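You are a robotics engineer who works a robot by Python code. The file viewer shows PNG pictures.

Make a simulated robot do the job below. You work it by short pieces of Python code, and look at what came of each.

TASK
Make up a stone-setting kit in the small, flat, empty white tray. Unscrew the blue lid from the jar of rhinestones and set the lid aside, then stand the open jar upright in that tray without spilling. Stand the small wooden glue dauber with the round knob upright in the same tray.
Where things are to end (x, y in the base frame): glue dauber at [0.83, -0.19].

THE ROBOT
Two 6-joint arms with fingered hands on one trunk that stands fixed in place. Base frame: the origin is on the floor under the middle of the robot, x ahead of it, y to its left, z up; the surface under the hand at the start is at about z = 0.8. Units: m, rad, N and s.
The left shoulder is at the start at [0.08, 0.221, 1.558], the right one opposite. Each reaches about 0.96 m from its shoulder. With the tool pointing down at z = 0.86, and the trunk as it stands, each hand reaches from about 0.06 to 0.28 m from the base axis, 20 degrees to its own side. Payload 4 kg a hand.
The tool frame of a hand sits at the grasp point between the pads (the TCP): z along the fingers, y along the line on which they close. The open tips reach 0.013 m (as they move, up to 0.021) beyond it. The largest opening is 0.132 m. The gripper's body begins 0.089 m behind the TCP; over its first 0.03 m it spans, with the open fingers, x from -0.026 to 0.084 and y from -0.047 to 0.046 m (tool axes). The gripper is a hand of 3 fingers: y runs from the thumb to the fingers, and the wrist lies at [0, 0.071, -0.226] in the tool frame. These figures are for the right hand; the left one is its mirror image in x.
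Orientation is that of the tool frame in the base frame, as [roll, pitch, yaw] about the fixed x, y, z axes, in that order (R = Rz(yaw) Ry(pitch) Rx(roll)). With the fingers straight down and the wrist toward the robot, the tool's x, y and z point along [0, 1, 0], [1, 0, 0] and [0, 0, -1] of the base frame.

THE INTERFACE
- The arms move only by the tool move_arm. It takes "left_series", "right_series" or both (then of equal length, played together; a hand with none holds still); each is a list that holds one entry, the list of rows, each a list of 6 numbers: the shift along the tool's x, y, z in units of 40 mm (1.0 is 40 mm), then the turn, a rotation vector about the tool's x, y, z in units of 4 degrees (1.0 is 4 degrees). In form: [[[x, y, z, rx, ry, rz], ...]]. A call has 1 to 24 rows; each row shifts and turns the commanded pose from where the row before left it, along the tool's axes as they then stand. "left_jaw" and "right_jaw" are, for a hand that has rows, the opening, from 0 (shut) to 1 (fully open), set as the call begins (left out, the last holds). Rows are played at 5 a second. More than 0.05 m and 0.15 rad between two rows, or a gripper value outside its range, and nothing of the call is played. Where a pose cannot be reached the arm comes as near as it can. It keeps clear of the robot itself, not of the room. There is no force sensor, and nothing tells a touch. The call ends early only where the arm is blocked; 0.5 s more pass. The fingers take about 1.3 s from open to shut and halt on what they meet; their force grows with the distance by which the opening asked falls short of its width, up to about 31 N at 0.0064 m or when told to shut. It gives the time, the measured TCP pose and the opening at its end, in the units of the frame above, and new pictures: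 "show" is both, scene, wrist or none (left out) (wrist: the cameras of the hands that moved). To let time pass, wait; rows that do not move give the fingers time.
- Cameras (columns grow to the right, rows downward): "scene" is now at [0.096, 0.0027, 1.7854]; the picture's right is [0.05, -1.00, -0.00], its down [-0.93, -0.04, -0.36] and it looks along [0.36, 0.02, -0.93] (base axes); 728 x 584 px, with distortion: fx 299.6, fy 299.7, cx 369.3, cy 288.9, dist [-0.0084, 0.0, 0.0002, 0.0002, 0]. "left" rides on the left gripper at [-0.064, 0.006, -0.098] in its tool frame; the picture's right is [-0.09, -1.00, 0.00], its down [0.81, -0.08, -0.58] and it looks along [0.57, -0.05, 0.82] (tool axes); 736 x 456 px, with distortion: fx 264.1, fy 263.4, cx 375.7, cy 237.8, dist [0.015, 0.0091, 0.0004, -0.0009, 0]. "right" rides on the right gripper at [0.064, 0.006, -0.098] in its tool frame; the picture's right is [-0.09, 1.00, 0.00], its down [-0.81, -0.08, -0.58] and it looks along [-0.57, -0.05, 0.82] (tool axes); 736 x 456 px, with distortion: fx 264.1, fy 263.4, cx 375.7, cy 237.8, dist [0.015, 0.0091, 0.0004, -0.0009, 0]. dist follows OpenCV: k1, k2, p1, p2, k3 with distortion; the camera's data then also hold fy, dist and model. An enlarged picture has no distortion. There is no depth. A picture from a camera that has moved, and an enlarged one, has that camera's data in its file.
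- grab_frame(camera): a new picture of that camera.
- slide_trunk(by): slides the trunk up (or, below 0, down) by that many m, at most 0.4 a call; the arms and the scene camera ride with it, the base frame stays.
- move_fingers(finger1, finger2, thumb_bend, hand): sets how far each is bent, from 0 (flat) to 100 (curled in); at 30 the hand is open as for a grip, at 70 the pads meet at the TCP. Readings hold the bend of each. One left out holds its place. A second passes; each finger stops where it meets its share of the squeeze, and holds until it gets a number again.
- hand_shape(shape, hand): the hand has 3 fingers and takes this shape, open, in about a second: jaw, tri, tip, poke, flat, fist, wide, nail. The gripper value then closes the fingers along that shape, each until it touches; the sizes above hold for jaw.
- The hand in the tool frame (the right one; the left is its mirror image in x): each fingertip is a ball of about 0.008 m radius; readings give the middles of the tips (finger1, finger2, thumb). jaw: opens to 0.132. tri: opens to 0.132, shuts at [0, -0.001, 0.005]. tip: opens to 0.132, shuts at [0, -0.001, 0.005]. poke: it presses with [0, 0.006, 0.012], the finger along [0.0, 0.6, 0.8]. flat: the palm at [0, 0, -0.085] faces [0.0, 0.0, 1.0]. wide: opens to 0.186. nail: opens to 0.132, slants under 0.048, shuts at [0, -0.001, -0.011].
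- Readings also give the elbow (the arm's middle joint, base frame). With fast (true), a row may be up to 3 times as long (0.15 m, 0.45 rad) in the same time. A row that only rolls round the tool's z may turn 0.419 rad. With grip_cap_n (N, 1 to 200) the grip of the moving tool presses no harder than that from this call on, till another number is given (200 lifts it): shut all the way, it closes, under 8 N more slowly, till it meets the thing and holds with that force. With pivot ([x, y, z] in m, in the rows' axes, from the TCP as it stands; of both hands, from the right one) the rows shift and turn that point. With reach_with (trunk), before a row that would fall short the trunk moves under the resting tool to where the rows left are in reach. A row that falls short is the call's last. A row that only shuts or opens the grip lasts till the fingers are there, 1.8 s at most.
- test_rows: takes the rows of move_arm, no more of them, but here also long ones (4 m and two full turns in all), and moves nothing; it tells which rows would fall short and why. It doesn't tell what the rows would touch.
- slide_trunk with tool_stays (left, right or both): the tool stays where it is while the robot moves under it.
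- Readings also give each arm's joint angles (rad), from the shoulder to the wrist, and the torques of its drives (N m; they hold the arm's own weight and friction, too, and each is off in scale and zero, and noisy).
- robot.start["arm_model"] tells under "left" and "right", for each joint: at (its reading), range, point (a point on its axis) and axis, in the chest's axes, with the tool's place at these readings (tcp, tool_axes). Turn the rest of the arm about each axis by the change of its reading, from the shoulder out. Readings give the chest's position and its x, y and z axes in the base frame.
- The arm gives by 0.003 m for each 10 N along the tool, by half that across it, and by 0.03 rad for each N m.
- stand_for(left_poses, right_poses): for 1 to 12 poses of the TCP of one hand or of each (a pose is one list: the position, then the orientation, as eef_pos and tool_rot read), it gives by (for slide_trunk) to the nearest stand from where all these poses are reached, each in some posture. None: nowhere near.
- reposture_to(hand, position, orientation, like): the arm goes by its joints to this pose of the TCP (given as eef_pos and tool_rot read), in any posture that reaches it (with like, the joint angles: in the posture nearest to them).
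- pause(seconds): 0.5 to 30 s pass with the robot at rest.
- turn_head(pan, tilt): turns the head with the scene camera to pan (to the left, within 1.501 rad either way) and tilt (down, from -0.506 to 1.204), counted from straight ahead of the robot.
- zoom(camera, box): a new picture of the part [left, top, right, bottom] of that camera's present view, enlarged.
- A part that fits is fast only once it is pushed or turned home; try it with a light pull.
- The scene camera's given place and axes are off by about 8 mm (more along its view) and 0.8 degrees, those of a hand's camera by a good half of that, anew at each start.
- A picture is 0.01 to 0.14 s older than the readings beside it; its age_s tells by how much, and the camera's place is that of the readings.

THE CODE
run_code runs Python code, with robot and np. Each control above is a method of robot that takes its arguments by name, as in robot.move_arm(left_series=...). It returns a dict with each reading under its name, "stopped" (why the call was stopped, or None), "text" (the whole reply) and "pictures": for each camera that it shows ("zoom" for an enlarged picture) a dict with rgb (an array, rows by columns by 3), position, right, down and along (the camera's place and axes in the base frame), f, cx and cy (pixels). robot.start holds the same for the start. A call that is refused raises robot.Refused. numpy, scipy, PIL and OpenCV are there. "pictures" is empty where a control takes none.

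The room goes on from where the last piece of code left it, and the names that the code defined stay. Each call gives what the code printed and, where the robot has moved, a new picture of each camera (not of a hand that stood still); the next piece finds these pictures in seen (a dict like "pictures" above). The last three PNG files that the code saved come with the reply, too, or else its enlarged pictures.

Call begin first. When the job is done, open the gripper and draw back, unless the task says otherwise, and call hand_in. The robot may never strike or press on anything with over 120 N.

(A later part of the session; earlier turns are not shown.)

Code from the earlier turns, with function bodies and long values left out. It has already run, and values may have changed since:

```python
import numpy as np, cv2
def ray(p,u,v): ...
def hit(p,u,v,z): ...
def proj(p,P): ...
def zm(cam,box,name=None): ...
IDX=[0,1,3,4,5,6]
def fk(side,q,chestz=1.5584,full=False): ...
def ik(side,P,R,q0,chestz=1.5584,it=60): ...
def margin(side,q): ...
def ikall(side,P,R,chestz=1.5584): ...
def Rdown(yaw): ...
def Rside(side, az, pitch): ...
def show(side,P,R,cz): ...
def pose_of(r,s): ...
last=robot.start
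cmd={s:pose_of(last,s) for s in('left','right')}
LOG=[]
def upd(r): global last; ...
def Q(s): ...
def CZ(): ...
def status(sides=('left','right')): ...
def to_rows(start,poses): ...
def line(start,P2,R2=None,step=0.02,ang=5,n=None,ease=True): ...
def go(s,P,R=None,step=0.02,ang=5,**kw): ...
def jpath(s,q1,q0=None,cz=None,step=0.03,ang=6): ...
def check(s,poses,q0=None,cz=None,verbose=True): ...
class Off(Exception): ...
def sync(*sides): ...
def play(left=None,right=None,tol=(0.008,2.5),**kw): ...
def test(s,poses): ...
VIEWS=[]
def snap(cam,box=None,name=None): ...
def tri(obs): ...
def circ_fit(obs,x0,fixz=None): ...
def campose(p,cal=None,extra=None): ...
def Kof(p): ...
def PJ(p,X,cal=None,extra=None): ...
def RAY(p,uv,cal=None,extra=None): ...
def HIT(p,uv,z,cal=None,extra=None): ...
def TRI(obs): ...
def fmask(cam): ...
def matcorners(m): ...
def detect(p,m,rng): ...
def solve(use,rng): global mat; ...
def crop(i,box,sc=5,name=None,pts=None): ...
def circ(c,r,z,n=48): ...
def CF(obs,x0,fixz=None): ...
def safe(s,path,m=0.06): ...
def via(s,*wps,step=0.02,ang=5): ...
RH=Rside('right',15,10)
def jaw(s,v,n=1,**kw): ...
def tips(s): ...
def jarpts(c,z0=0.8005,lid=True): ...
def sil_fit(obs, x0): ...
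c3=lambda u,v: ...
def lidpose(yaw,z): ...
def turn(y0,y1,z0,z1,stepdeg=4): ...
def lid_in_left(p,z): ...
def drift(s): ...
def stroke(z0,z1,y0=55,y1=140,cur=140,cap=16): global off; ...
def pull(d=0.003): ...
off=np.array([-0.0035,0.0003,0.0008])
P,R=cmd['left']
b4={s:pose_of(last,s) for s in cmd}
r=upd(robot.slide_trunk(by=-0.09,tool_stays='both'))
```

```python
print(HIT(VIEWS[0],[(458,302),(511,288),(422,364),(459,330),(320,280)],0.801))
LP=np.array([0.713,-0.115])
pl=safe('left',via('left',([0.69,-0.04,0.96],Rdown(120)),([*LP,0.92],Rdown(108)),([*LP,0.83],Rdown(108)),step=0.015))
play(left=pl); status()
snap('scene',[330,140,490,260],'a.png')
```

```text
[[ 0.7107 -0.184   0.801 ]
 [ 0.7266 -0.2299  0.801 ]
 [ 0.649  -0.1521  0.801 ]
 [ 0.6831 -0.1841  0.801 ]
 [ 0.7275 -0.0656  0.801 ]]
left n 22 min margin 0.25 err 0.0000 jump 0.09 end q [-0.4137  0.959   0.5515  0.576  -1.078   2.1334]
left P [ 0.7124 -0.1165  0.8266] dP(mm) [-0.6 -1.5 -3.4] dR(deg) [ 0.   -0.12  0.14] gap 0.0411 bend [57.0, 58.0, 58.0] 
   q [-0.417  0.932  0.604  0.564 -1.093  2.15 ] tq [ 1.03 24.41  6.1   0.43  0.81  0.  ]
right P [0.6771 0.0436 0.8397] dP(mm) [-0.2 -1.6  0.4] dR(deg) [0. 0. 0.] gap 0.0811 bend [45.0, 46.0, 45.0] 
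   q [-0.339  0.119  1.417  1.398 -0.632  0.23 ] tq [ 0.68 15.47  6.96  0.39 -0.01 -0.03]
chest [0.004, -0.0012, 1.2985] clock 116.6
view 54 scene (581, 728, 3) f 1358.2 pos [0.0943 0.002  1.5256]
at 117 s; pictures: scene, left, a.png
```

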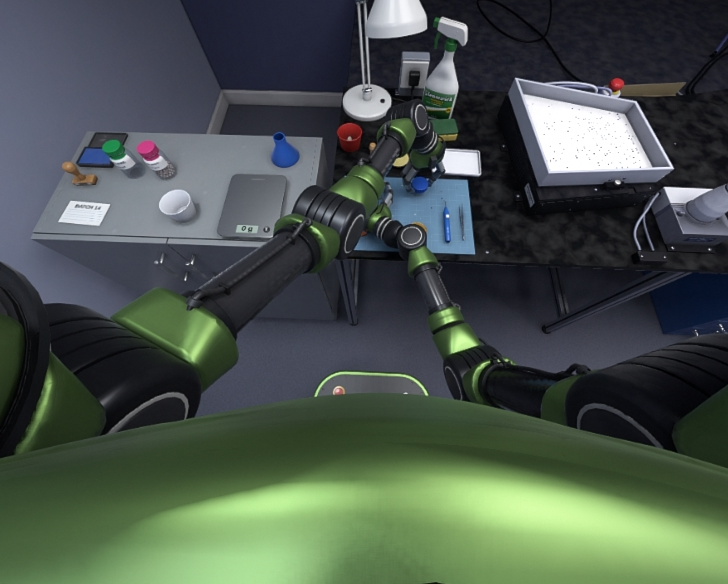

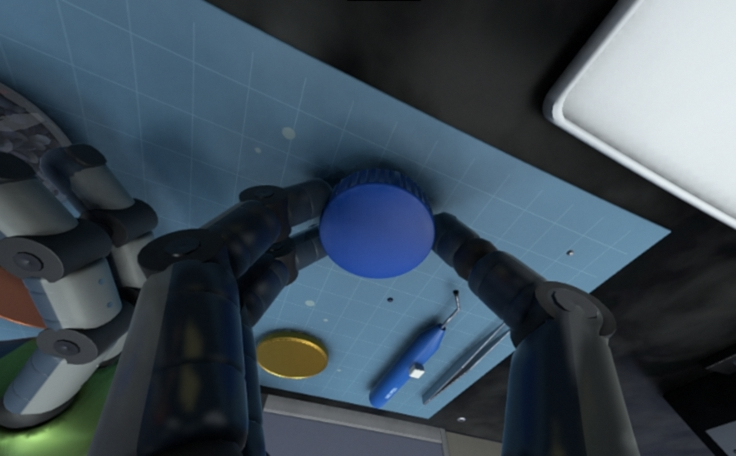

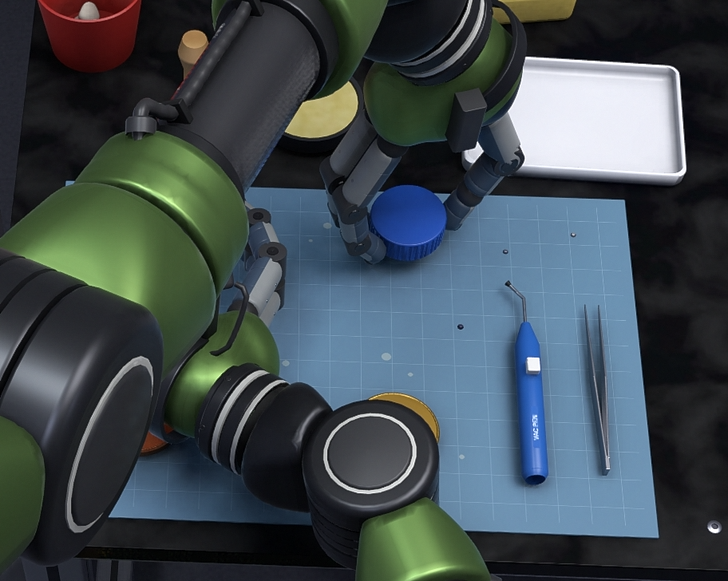

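```python
def dz(s,d,n=None,**kw):
    P,R=cmd[s]; return play(**{s:line(cmd[s],P+[0,0,d],n=n,step=0.006)},**kw)
dz('left',-0.009,3); status(['left'])
z=last['left_eef_pos'][2]
dz('left',max(-0.005,0.8138-z),2); status(['left'])
jaw('left',0.0,grip_cap_n=3); jaw('left',0.40); jaw('left',0.52)
snap('left',[250,110,510,330],'a.png')
dz('left',0.02,3); dz('left',0.08,5); status(['left'])
```

```text
left P [ 0.7122 -0.1143  0.8188] dP(mm) [-0.8  0.7 -2.2] dR(deg) [ 0.   -0.12  0.14] gap 0.0411 bend [57.0, 58.0, 58.0] 
   q [-0.415  0.935  0.571  0.574 -1.068  2.131] tq [ 1.44 24.39  6.64  0.37  0.56  0.06]
chest [0.0041, -0.0012, 1.2984] clock 118.3
left P [ 0.7123 -0.115   0.8158] dP(mm) [-0.7  0.  -0.2] dR(deg) [ 0.   -0.12  0.14] gap 0.0411 bend [57.0, 58.0, 58.0] 
   q [-0.415  0.939  0.557  0.576 -1.059  2.126] tq [ 1.08 22.85  5.15  0.23  0.85 -0.11]
chest [0.0034, -0.001, 1.2985] clock 118.9
view 55 left (454, 736, 3) f 545.7 pos [ 0.7699 -0.0906  0.9142]
left P [ 0.7112 -0.1155  0.9136] dP(mm) [-1.8 -0.5 -2.4] dR(deg) [ 0.   -0.12  0.14] gap 0.0683 bend [49.0, 49.0, 49.0] 
   q [-0.417  0.918  0.883  0.511 -1.319  2.297] tq [ 1.5  24.95  6.31  0.42  0.87  0.02]
chest [0.0031, -0.0003, 1.2987] clock 125.9
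at 126 s; pictures: scene, left, a.png
```

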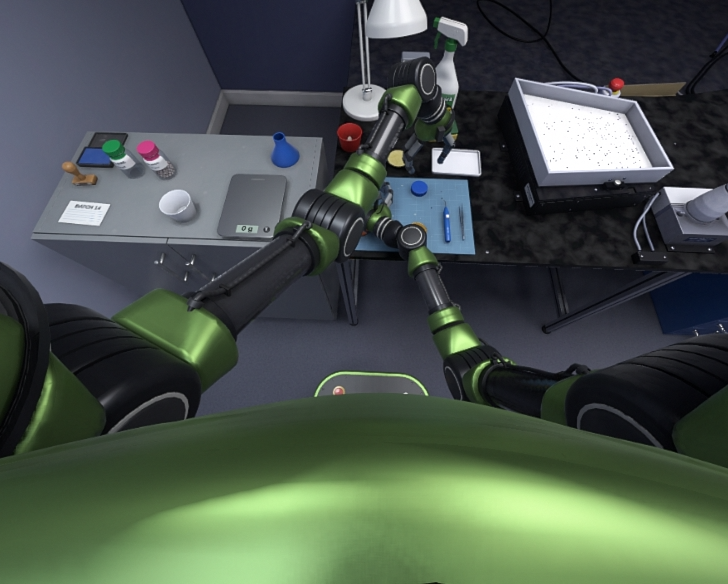

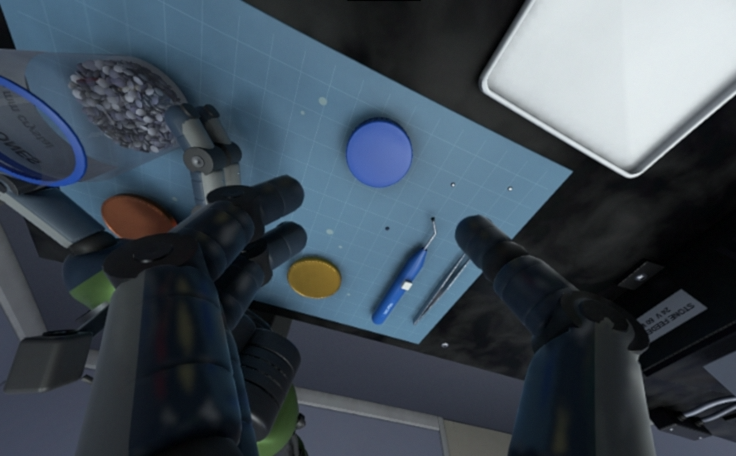

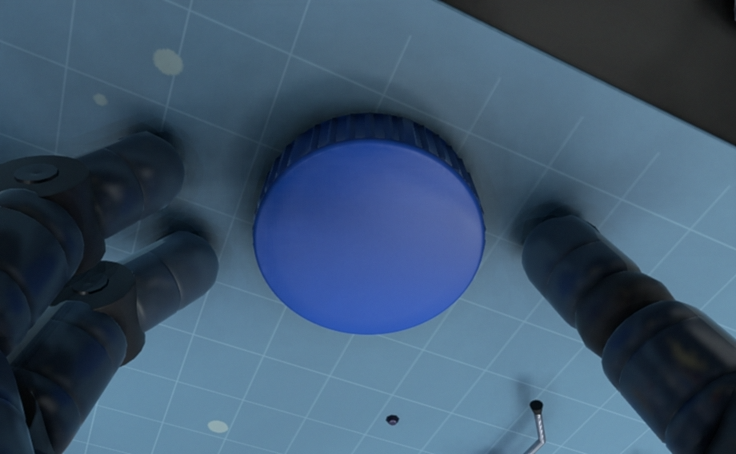

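```python
sync('left')
pl=via('left',([0.70,-0.10,0.975],Rdown(115)),([0.665,0.06,0.985],Rdown(115)),([0.64,0.18,0.98],Rside('left',0,55)),([0.62,0.2,0.97],Rside('left',-35,22)))
qs=check('left',pl); print(np.array([q[IDX] for q in qs[::4]]))
play(left=safe('left',pl,0.04)); status()
```

```text
left n 36 min margin 0.19 err 0.0000 jump 0.10 end q [ 0.3662  0.2073  1.8143  1.3637 -1.8203  0.6579]
[[-0.4152  0.9225  0.8877  0.5073 -1.3244  2.315 ]
 [-0.41    0.8963  1.0992  0.4437 -1.4475  2.4874]
 [-0.3251  0.7968  1.3056  0.484  -1.5768  2.4678]
 [-0.2163  0.7152  1.4773  0.541  -1.6999  2.4323]
 [-0.1469  0.6299  1.6333  0.5749 -1.7511  2.3036]
 [-0.0525  0.4671  1.8651  0.6394 -1.7459  1.9696]
 [ 0.0694  0.3317  1.9993  0.7465 -1.7183  1.6292]
 [ 0.1833  0.2416  2.0075  0.9827 -1.6856  1.3036]
 [ 0.306   0.1983  1.9172  1.2373 -1.7398  0.9038]]
left n 36 min margin 0.19 err 0.0000 jump 0.10 end q [ 0.3662  0.2073  1.8143  1.3637 -1.8203  0.6579]
left P [0.6205 0.2016 0.9717] dP(mm) [0.5 1.6 1.7] dR(deg) [ 0.09 -0.15 -0.04] gap 0.0683 bend [49.0, 49.0, 49.0] 
   q [ 0.368  0.206  1.827  1.367 -1.824  0.663] tq [ 1.13 12.85  5.79  0.69  0.83 -0.07]
right P [0.6763 0.0449 0.8396] dP(mm) [-1.  -0.3  0.3] dR(deg) [-0.1  -0.03 -0.  ] gap 0.0811 bend [45.0, 46.0, 45.0] 
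   q [-0.337  0.12   1.414  1.398 -0.634  0.229] tq [ 1.1  15.19  7.67  0.36  0.   -0.04]
chest [0.0039, 0.0013, 1.2986] clock 134.1
at 134 s; pictures: scene, left
```

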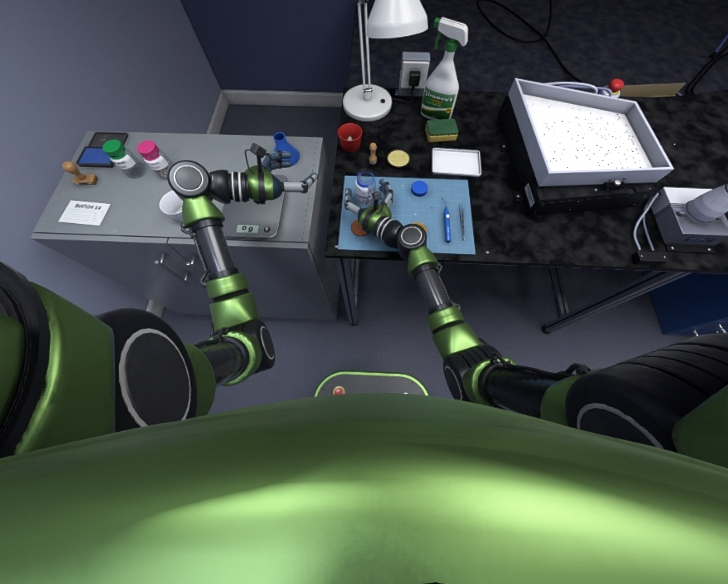

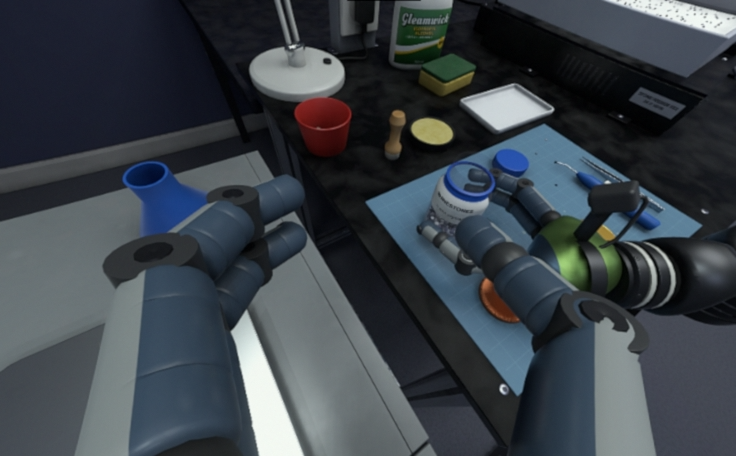

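```python
a=snap('left',[400,130,540,260],'a.png'); b=snap('right',[200,0,520,330],'b.png'); c=snap('scene',[335,155,405,225],'c.png')
```

```text
view 56 left (454, 736, 3) f 922.5 pos [0.5678 0.2439 1.0669]
view 57 right (454, 736, 3) f 367.4 pos [0.5976 0.017  0.9201]
view 58 scene (581, 728, 3) f 2479.2 pos [0.0932 0.0037 1.5257]
at 134 s; pictures: a.png, b.png, c.png
```

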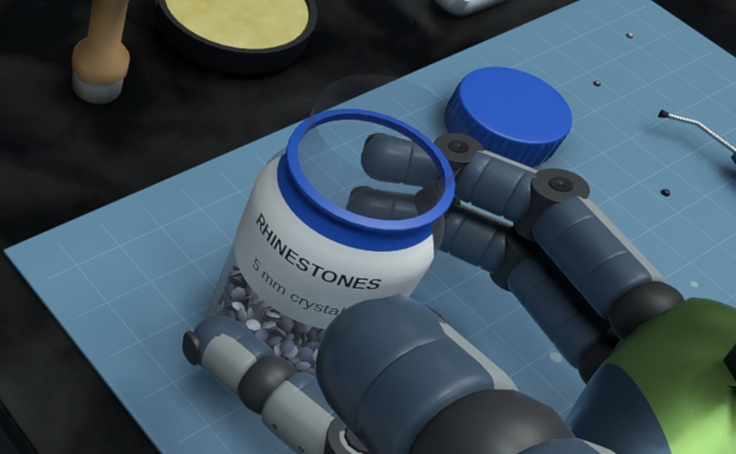

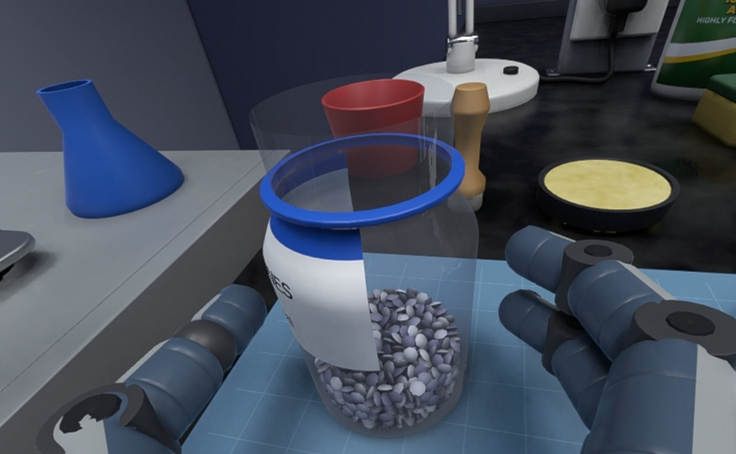

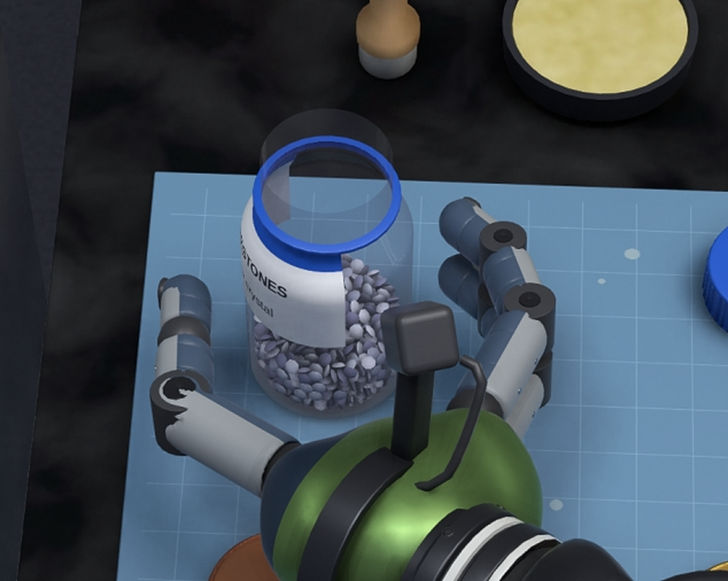

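```python
x,e=CF([(56,[(287,155),(345,109),(455,185),(390,230),(420,130),(315,204)]),(57,[(260,192),(400,133),(465,166),(335,220),(420,203),(300,152)]),(58,[(253,193),(327,136),(401,195),(327,251)])],[0.675,0.044,0.883,0.0245]); print(x,e)
print(CF([(57,[(260,192),(400,133),(465,166),(335,220),(420,203),(300,152)])],[0.675,0.044,0.883,0.0245],x[2]))
print(sil_fit([(57,[(264,262),(285,325),(478,240),(471,330)]),(56,[(236,235),(212,310),(443,240),(432,270)]),(58,[(242,228),(248,350),(413,245),(411,290)])],[0.675,0.044,0.029]))
print(pose_of(last,'right')[0],cmd['right'][0])
```

```text
[0.6761 0.0444 0.8843 0.0242] 0.0031075762620362407
(array([0.6782, 0.0432, 0.884 , 0.0238]), np.float64(0.0006473189888252621))
(array([0.6746, 0.0428, 0.0287]), array([-0.0012, -0.0001, -0.0005, -0.0001,  0.001 , -0.0007, -0.0006,  0.0016,  0.    ,  0.0006,  0.0001, -0.0001]))
[0.6763 0.0449 0.8396] [0.6773 0.0452 0.8393]
at 134 s; pictures: none, as the robot has not moved
```

```python
P,R=cmd['right']; play(right=line(cmd['right'],P+[-0.0028,-0.0016,0],RH,n=2))
jaw('right',0.50); jaw('right',0.0,grip_cap_n=5); jaw('right',0.0,n=2); r=jaw('right',0.0,grip_cap_n=18); print(r['right_finger_gap'],r['right_fingertips']); status(['right'])
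GZ=np.mean([l['right_eef_pos'][2] for l in LOG[-4:]]); print('grip z',GZ,[l['right_eef_pos'] for l in LOG[-4:]])
g0=snap('right',[200,0,520,330],'a.png')
dz('right',0.02,5); status(['right'])
g1=snap('right',[200,0,520,330],'b.png'); snap('left',[400,110,540,240],'c.png')
```

```text
0.0519 [[0.0121, 0.0337, 0.0053], [-0.0122, 0.0337, 0.006], [0.0006, -0.0341, 0.0032]]
right P [0.6745 0.044  0.8404] dP(mm) [0.  0.4 1.1] dR(deg) [-0.08 -0.01 -0.13] gap 0.0519 bend [54.0, 55.0, 54.0] 
   q [-0.337  0.11   1.426  1.396 -0.635  0.232] tq [ 1.26 15.    7.76  0.32  0.2   0.02]
chest [0.0038, 0.0015, 1.2986] clock 138.7
grip z 0.840325 [[0.6745, 0.0438, 0.8403], [0.6744, 0.0441, 0.8403], [0.6745, 0.0439, 0.8403], [0.6745, 0.044, 0.8404]]
view 59 right (454, 736, 3) f 367.4 pos [0.5937 0.0151 0.9209]
right P [0.6755 0.0439 0.8602] dP(mm) [1.  0.3 0.9] dR(deg) [-0.08 -0.01 -0.13] gap 0.0518 bend [54.0, 55.0, 54.0] 
   q [-0.335  0.106  1.489  1.318 -0.648  0.33 ] tq [ 1.21 15.4   7.83  0.49  0.03 -0.18]
chest [0.004, 0.0014, 1.2986] clock 140.6
view 60 right (454, 736, 3) f 367.4 pos [0.5947 0.0162 0.9403]
view 61 left (454, 736, 3) f 923.6 pos [0.5679 0.2442 1.0668]
at 141 s; pictures: scene, right, a.png, b.png, c.png
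```

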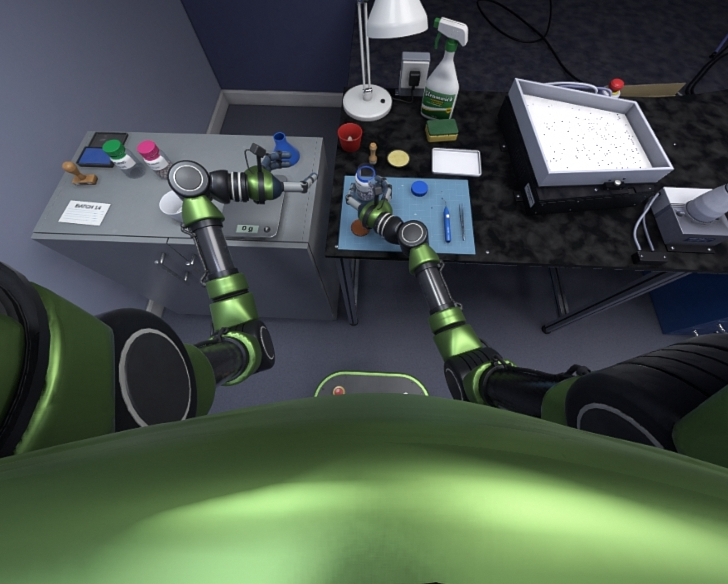

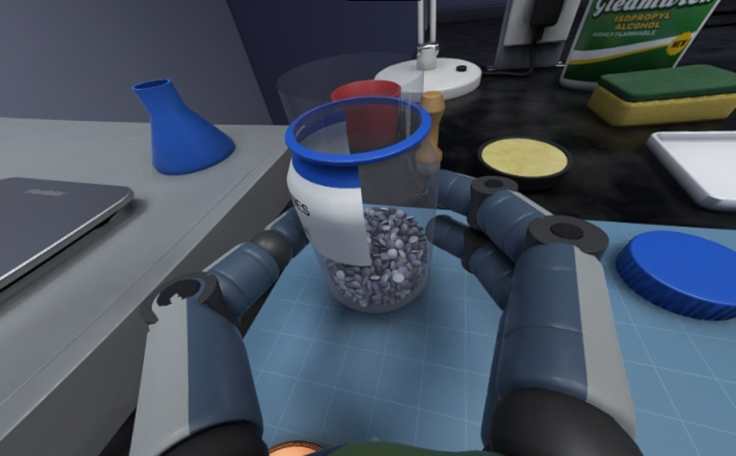

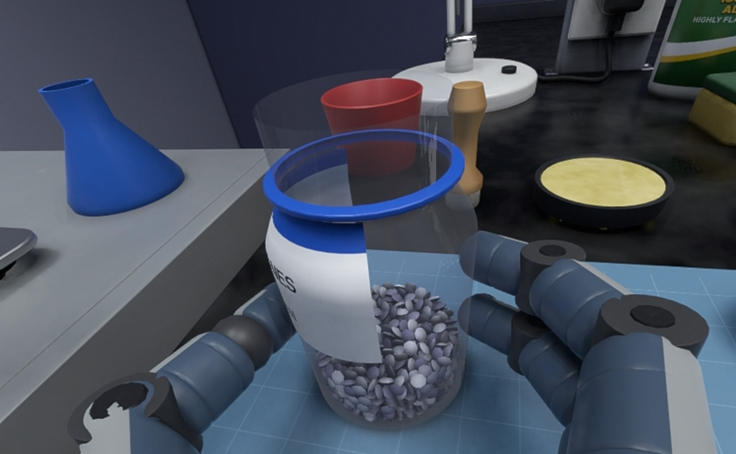

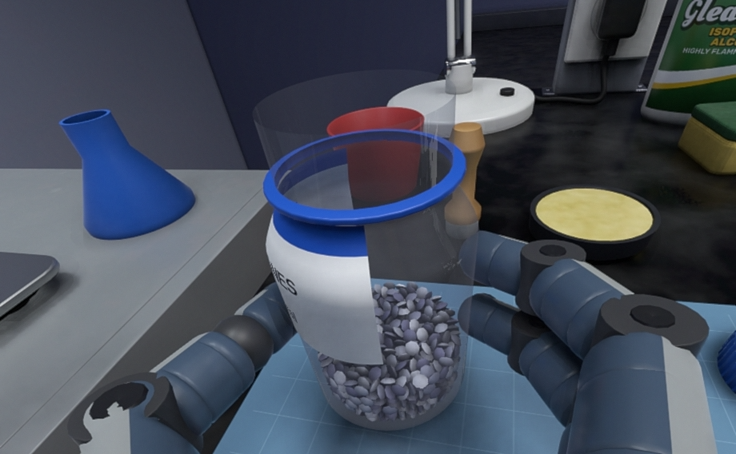

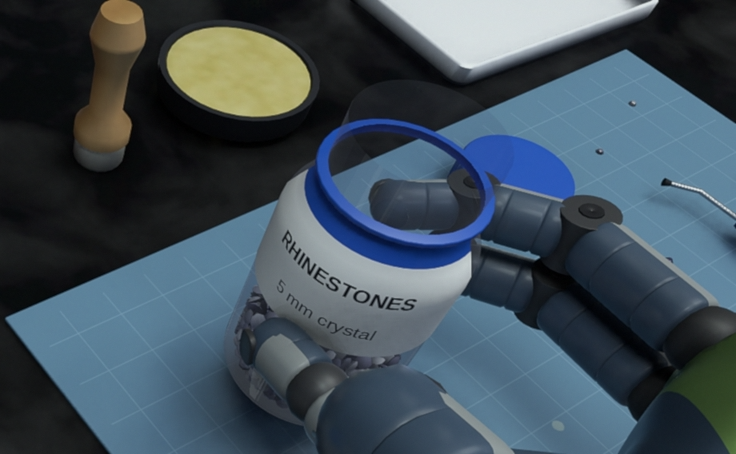

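```python
RT=Rside('right',-12,10); JT=np.array([0.824,-0.264]); hT=np.array([np.cos(np.radians(-12)),np.sin(np.radians(-12))])
PT=JT-0.003*hT
pr=safe('right',via('right',([0.678,0.035,0.895],RH),([0.74,-0.17,0.895],Rside('right',0,10)),([*PT,0.89],RT),([*PT,0.862],RT),step=0.012,ang=3))
play(right=pr); status()
snap('right',[200,0,560,380],'a.png'); snap('scene',[415,120,505,200],'b.png'); snap('left',[440,40,600,160],'c.png')
```

```text
right n 40 min margin 0.97 err 0.0000 jump 0.05 end q [ 0.1281  0.3836  1.1105  1.4488 -0.6232  0.1671]
left P [0.6217 0.2009 0.9728] dP(mm) [1.7 0.9 2.8] dR(deg) [0.18 0.   0.14] gap 0.0683 bend [49.0, 49.0, 49.0] 
   q [ 0.37   0.204  1.831  1.365 -1.826  0.667] tq [ 0.73 12.21  5.77  0.88  0.88 -0.12]
right P [ 0.8234 -0.2629  0.8624] dP(mm) [2.3 0.5 0.4] dR(deg) [-0.06  0.14  0.51] gap 0.0518 bend [55.0, 55.0, 54.0] 
   q [ 0.131  0.379  1.127  1.433 -0.634  0.183] tq [ 1.03 21.65  7.36  0.45  0.02 -0.15]
chest [0.0039, 0.0, 1.2987] clock 149.5
view 62 right (454, 736, 3) f 319.0 pos [ 0.739  -0.2527  0.9431]
view 63 scene (581, 728, 3) f 2157.2 pos [0.094  0.0029 1.5256]
view 64 left (454, 736, 3) f 1006.1 pos [0.5695 0.2429 1.0668]
at 150 s; pictures: scene, right, a.png, b.png, c.png
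```

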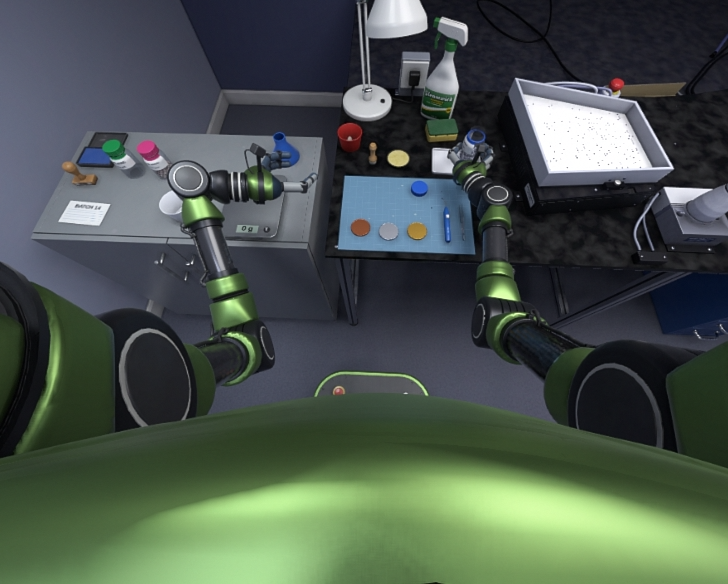

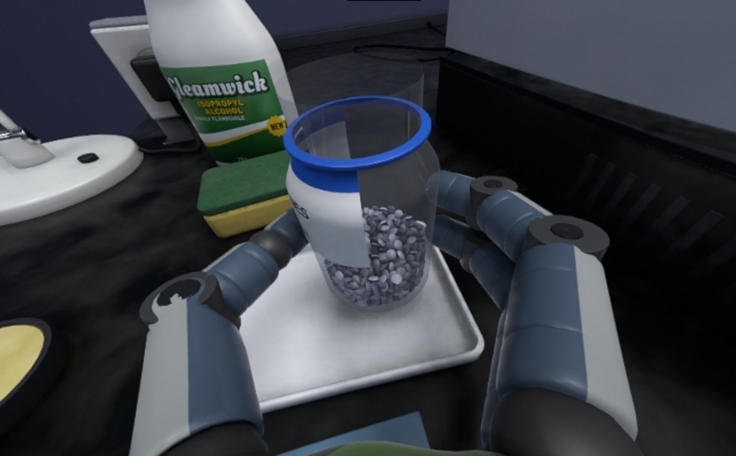

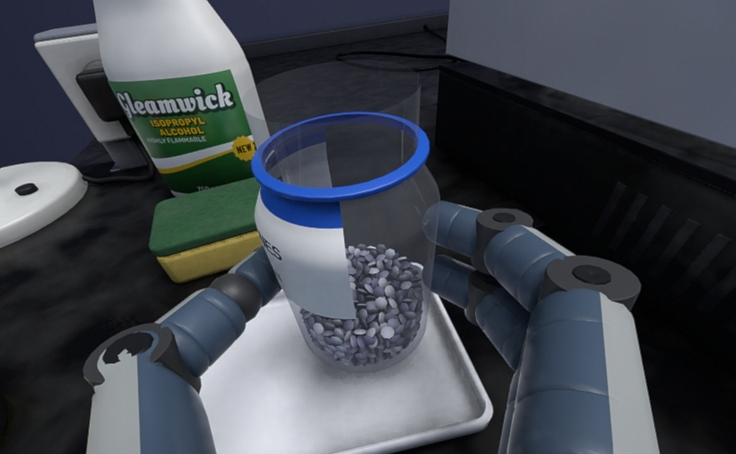

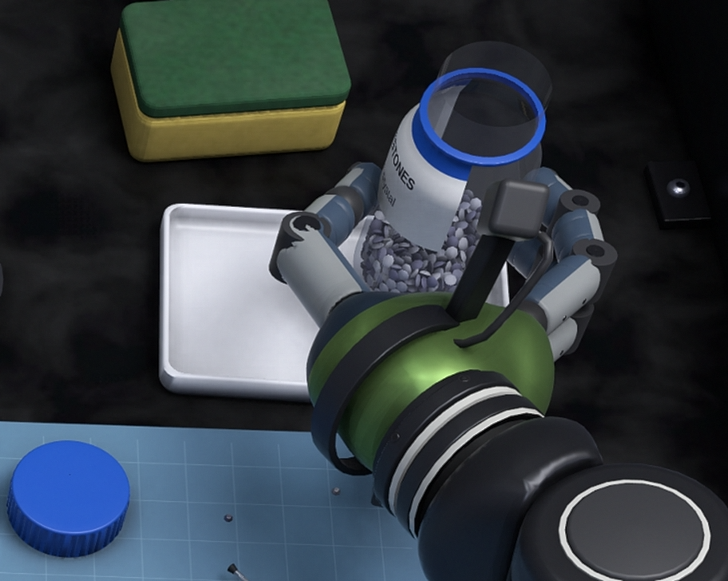

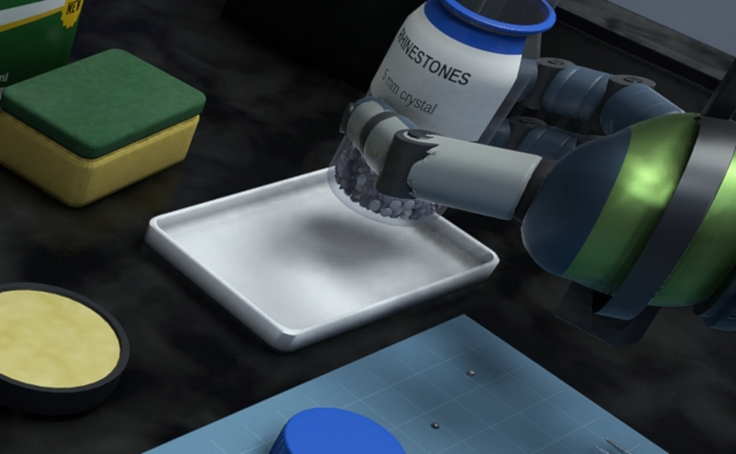

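```python
P,R=pose_of(last,'right')
o,d=RAY(VIEWS[64],[(620,345),(556,310),(660,325)])
for di in d:
    for yt in (-0.01,0.01,0.03):
        t=(yt-(o-P)@R[:,1])/(di@R[:,1]); X=o+t*di; print(X,(X-P)@R)
x,e=CF([(62,[(252,165),(380,113),(430,143),(320,196),(400,178),(290,126)]),(63,[(419,116),(483,68),(547,118),(483,164)])],[0.825,-0.264,0.905,0.0243]); print(x,e)
print(HIT(VIEWS[62],[(497,418)],0.809),HIT(VIEWS[64],[(143,221),(287,338),(505,258)],0.809))
c=x[:2]
crop(64,[0,0,736,454],2,'a.png',np.vstack([circ(c,0.0285,0.801),circ([0.83,-0.19],0.01,0.801,16)]))
```

```text
[ 0.6832 -0.2242  0.8451] [-0.0426 -0.01   -0.1398]
[ 0.6884 -0.2457  0.8349] [-0.0509  0.01   -0.1288]
[ 0.6935 -0.2672  0.8248] [-0.0593  0.03   -0.1178]
[ 0.7134 -0.2304  0.8403] [-0.0419 -0.01   -0.1086]
[ 0.7199 -0.2521  0.8299] [-0.0502  0.01   -0.0962]
[ 0.7265 -0.2739  0.8195] [-0.0586  0.03   -0.0838]
[ 0.6764 -0.2228  0.8586] [-0.0305 -0.01   -0.149 ]
[ 0.6812 -0.2442  0.849 ] [-0.0383  0.01   -0.1385]
[ 0.6861 -0.2656  0.8395] [-0.0462  0.03   -0.1279]
[ 0.8227 -0.2657  0.9071  0.0253] 0.0010647067467423714
[[ 0.774  -0.3073  0.809 ]] [[ 0.8771 -0.1621  0.809 ]
 [ 0.7781 -0.1577  0.809 ]
 [ 0.7727 -0.3104  0.809 ]]
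at 150 s; pictures: a.png
```

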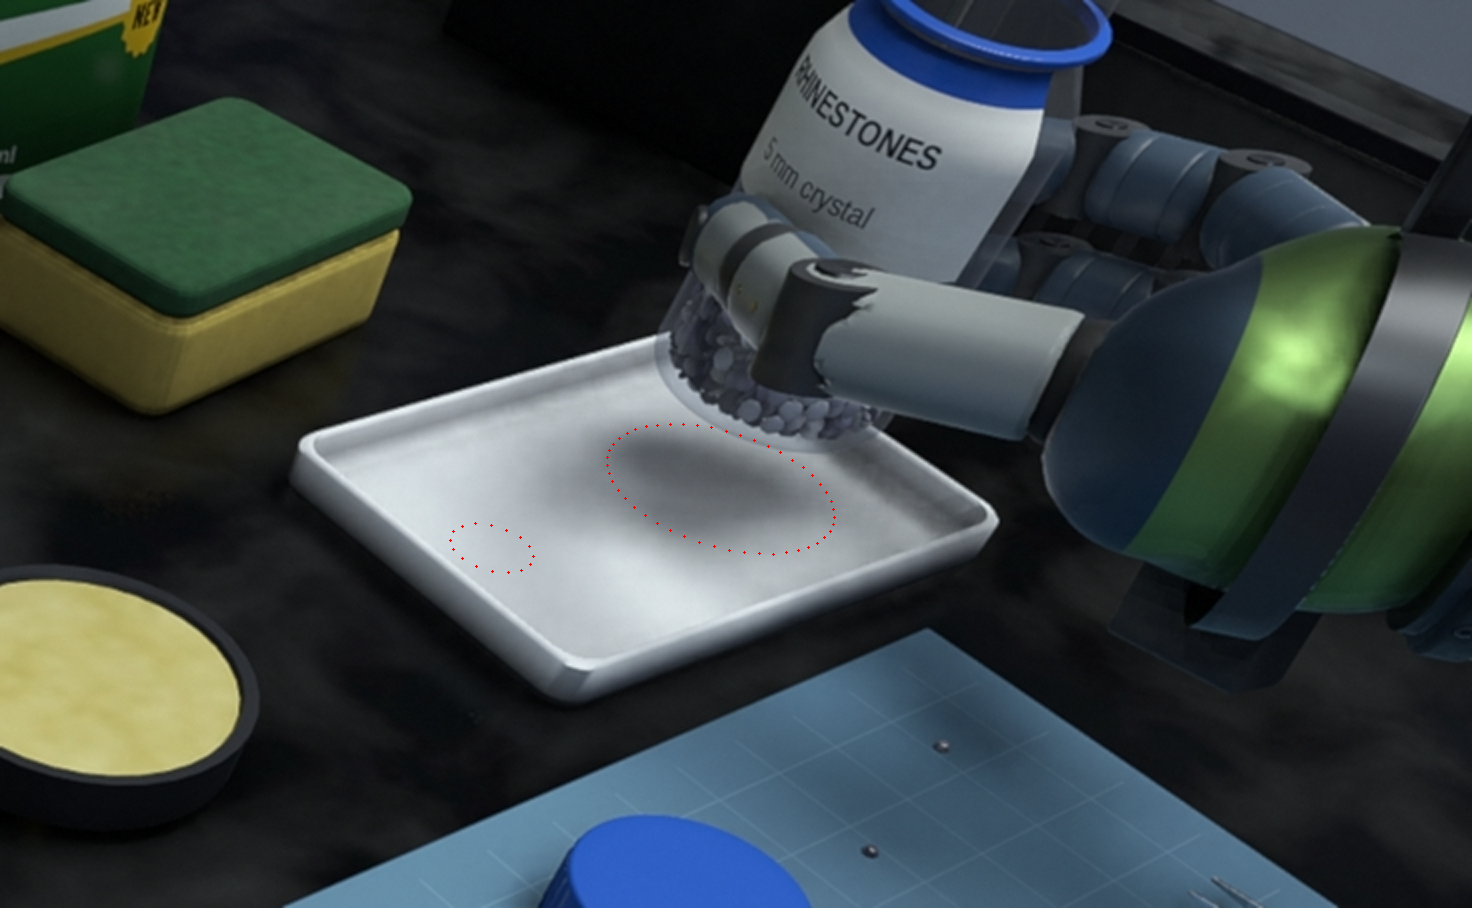

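```python
def ringpos(p):
    im=p['rgb'].astype(float); m=(im[...,2]>im[...,1]*1.5)&(im[...,2]>im[...,0]*2)&(im[...,2]>90); m[:85]=0;m[200:]=0;m[:,:270]=0;m[:,445:]=0
    v,u=np.nonzero(m); return round(u.mean(),2),round(v.mean(),2),len(u)
def rep(s='right'):
    p=robot.grab_frame(camera=s)['pictures'][s]; print('cmd z %.4f'%cmd[s][0][2],last[s+'_eef_pos'],np.array(last[s+'_joint torques'])[IDX],ringpos(p))
rep(); dz('right',-0.016,5); rep()
for k in range(4):
    dz('right',-0.0016,1); rep()
snap('left',[440,40,600,160],'c.png')
```

```text
cmd z 0.8620 [0.8234, -0.2629, 0.8624] [ 1.03 21.65  7.36  0.45  0.02 -0.15] (np.float64(349.27), np.float64(152.01), 3622)
cmd z 0.8460 [0.8228, -0.2632, 0.847] [ 0.86 21.86  7.74  0.46 -0.09 -0.14] (np.float64(349.29), np.float64(152.13), 3689)
cmd z 0.8444 [0.8225, -0.2626, 0.8446] [ 0.48 21.61  7.62  0.48 -0.08 -0.17] (np.float64(349.28), np.float64(152.26), 3631)
cmd z 0.8428 [0.8224, -0.2625, 0.8427] [ 0.89 21.21  7.78  0.45 -0.1  -0.13] (np.float64(349.36), np.float64(152.26), 3701)
cmd z 0.8412 [0.8236, -0.2634, 0.8424] [ 0.61 19.73  6.6   0.38 -0.11  0.01] (np.float64(348.7), np.float64(150.45), 3565)
cmd z 0.8396 [0.8237, -0.2638, 0.8412] [ 0.79 18.67  5.12  0.13 -0.18  0.33] (np.float64(348.6), np.float64(149.35), 3363)
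view 65 left (454, 736, 3) f 1006.1 pos [0.5691 0.2431 1.0669]
at 154 s; pictures: scene, right, c.png
```

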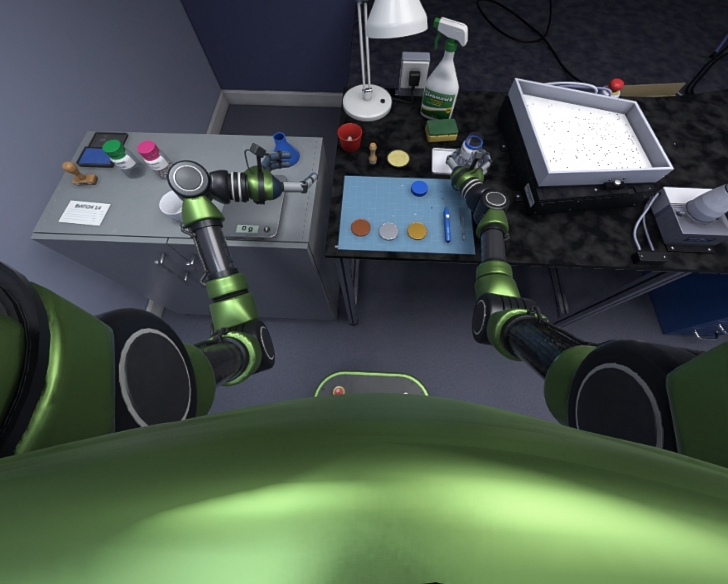

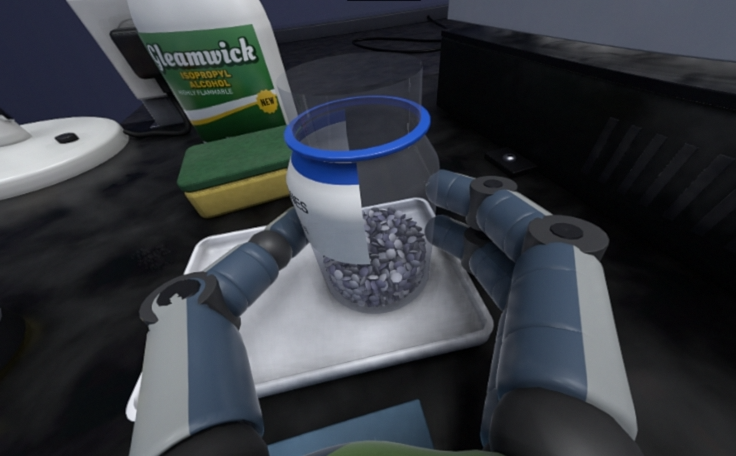

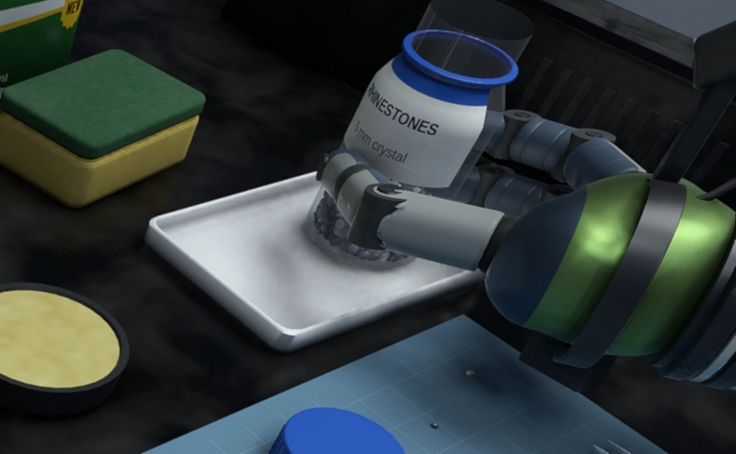

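```python
dz('right',0.001,1)
jaw('right',0.0,grip_cap_n=3); jaw('right',0.44); jaw('right',0.68)
snap('right',[200,0,560,380],'a.png')
P,R=cmd['right']
play(right=safe('right',via('right',(P-0.06*R[:,2]+[0,0,0.012],R),(P-0.09*R[:,2]+[0,0,0.06],R),step=0.012))); status(['right'])
snap('scene',[415,120,505,200],'b.png'); snap('left',[440,40,600,160],'c.png')
```

```text
view 66 right (454, 736, 3) f 319.0 pos [ 0.7396 -0.2531  0.9216]
right n 14 min margin 0.93 err 0.0000 jump 0.07 end q [ 0.1112  0.1187  1.6333  1.1146 -0.6815  0.5842]
right P [ 0.7361 -0.2445  0.9157] dP(mm) [ 1.7  0.4 -0.5] dR(deg) [-0.07  0.2   0.46] gap 0.0895 bend [43.0, 43.0, 43.0] 
   q [ 0.115  0.117  1.642  1.112 -0.695  0.588] tq [ 0.39 15.02  7.5   0.26  0.46  0.03]
chest [0.003, 0.0001, 1.2986] clock 160.0
view 67 scene (581, 728, 3) f 2157.2 pos [0.0931 0.0031 1.5257]
view 68 left (454, 736, 3) f 1006.1 pos [0.5693 0.2431 1.0668]
at 160 s; pictures: scene, right, a.png, b.png, c.png
```

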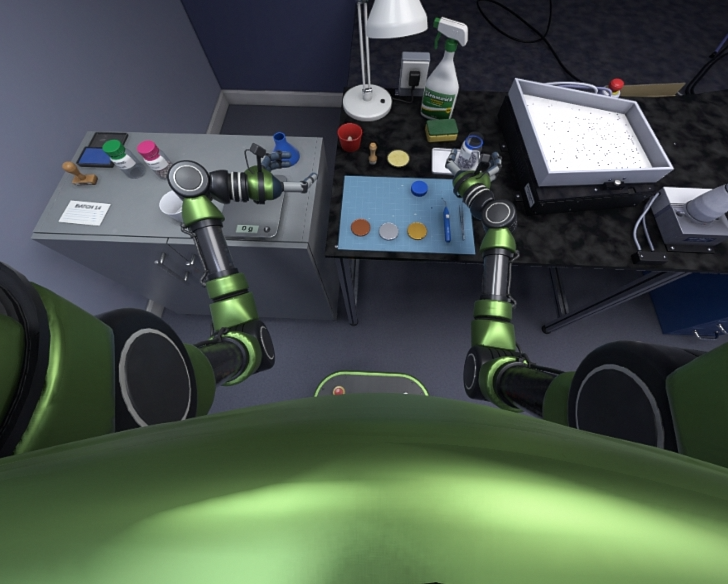

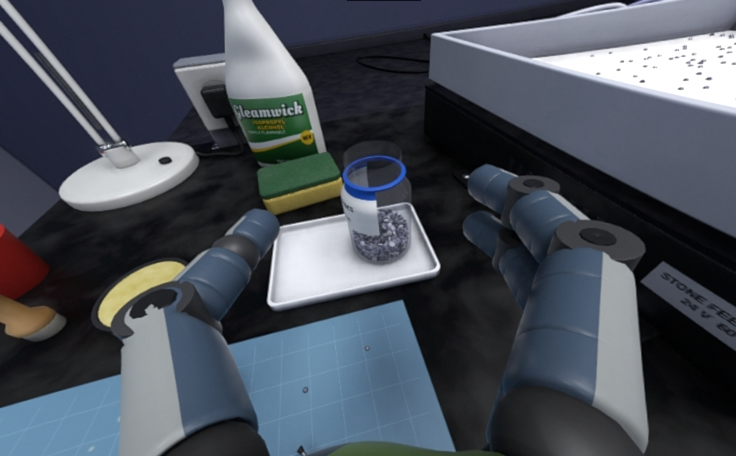

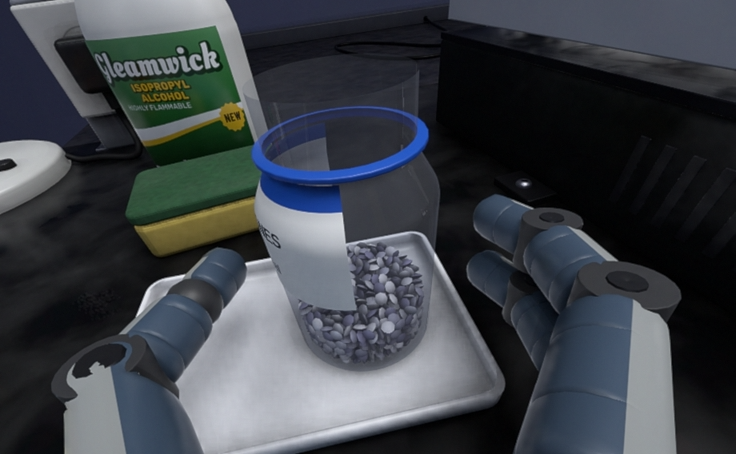

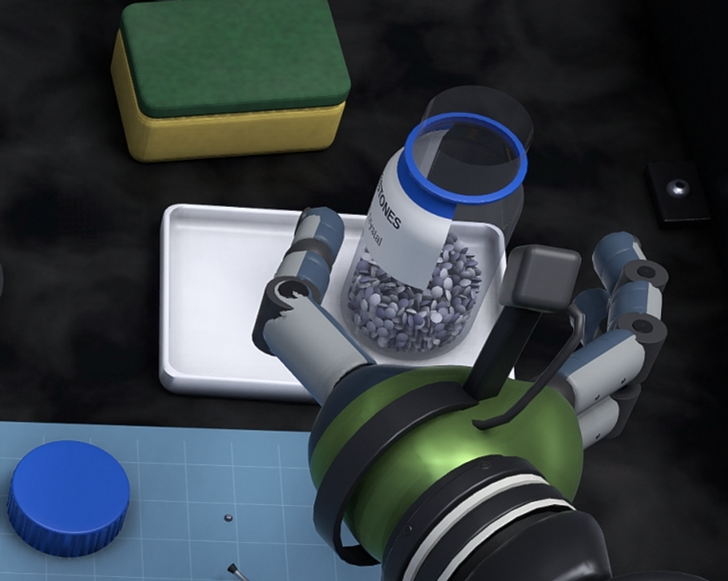

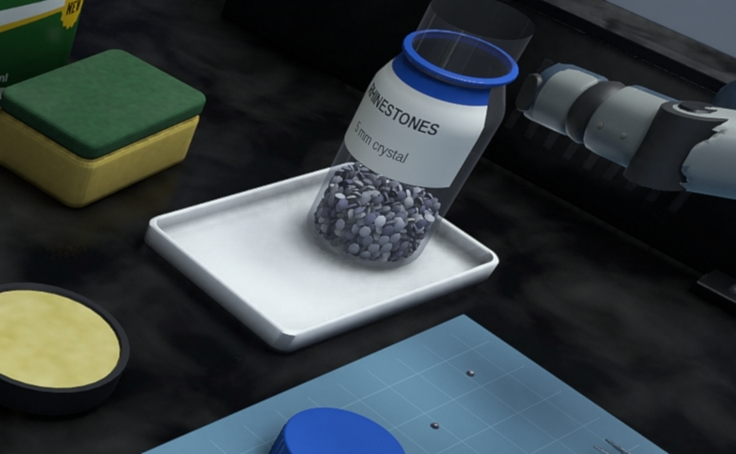

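```python
sync('right')
DC=np.array([0.818,0.0277]); RD=Rside('right',10,12); hD=np.array([np.cos(np.radians(10)),np.sin(np.radians(10)),0])
pre=np.r_[DC,0.85]-0.065*hD
pr=safe('right',via('right',([0.70,-0.15,0.92],Rside('right',0,12)),([0.72,0.005,0.91],RD),(pre,RD),step=0.016,ang=4))
play(right=pr,right_jaw=0.42); status(['right'])
snap('right',[290,70,450,260],'a.png'); snap('left',[355,95,435,175],'b.png'); snap('scene',[345,125,405,185],'c.png')
```

```text
right n 25 min margin 0.82 err 0.0000 jump 0.07 end q [-0.2685  0.3     1.2212  1.3645 -0.621   0.2756]
right P [0.7546 0.0169 0.8511] dP(mm) [0.6 0.5 1.1] dR(deg) [-0.23 -0.08 -0.33] gap 0.0546 bend [53.0, 54.0, 53.0] 
   q [-0.272  0.291  1.244  1.346 -0.614  0.295] tq [ 0.97 18.89  7.05  0.39  0.04 -0.1 ]
chest [0.0028, 0.0009, 1.2972] clock 166.0
view 69 right (454, 736, 3) f 633.8 pos [ 0.6748 -0.0028  0.9352]
view 70 left (454, 736, 3) f 1506.6 pos [0.5692 0.2439 1.0673]
view 71 scene (581, 728, 3) f 2886.1 pos [0.0937 0.0038 1.5256]
at 166 s; pictures: scene, right, a.png, b.png, c.png
```

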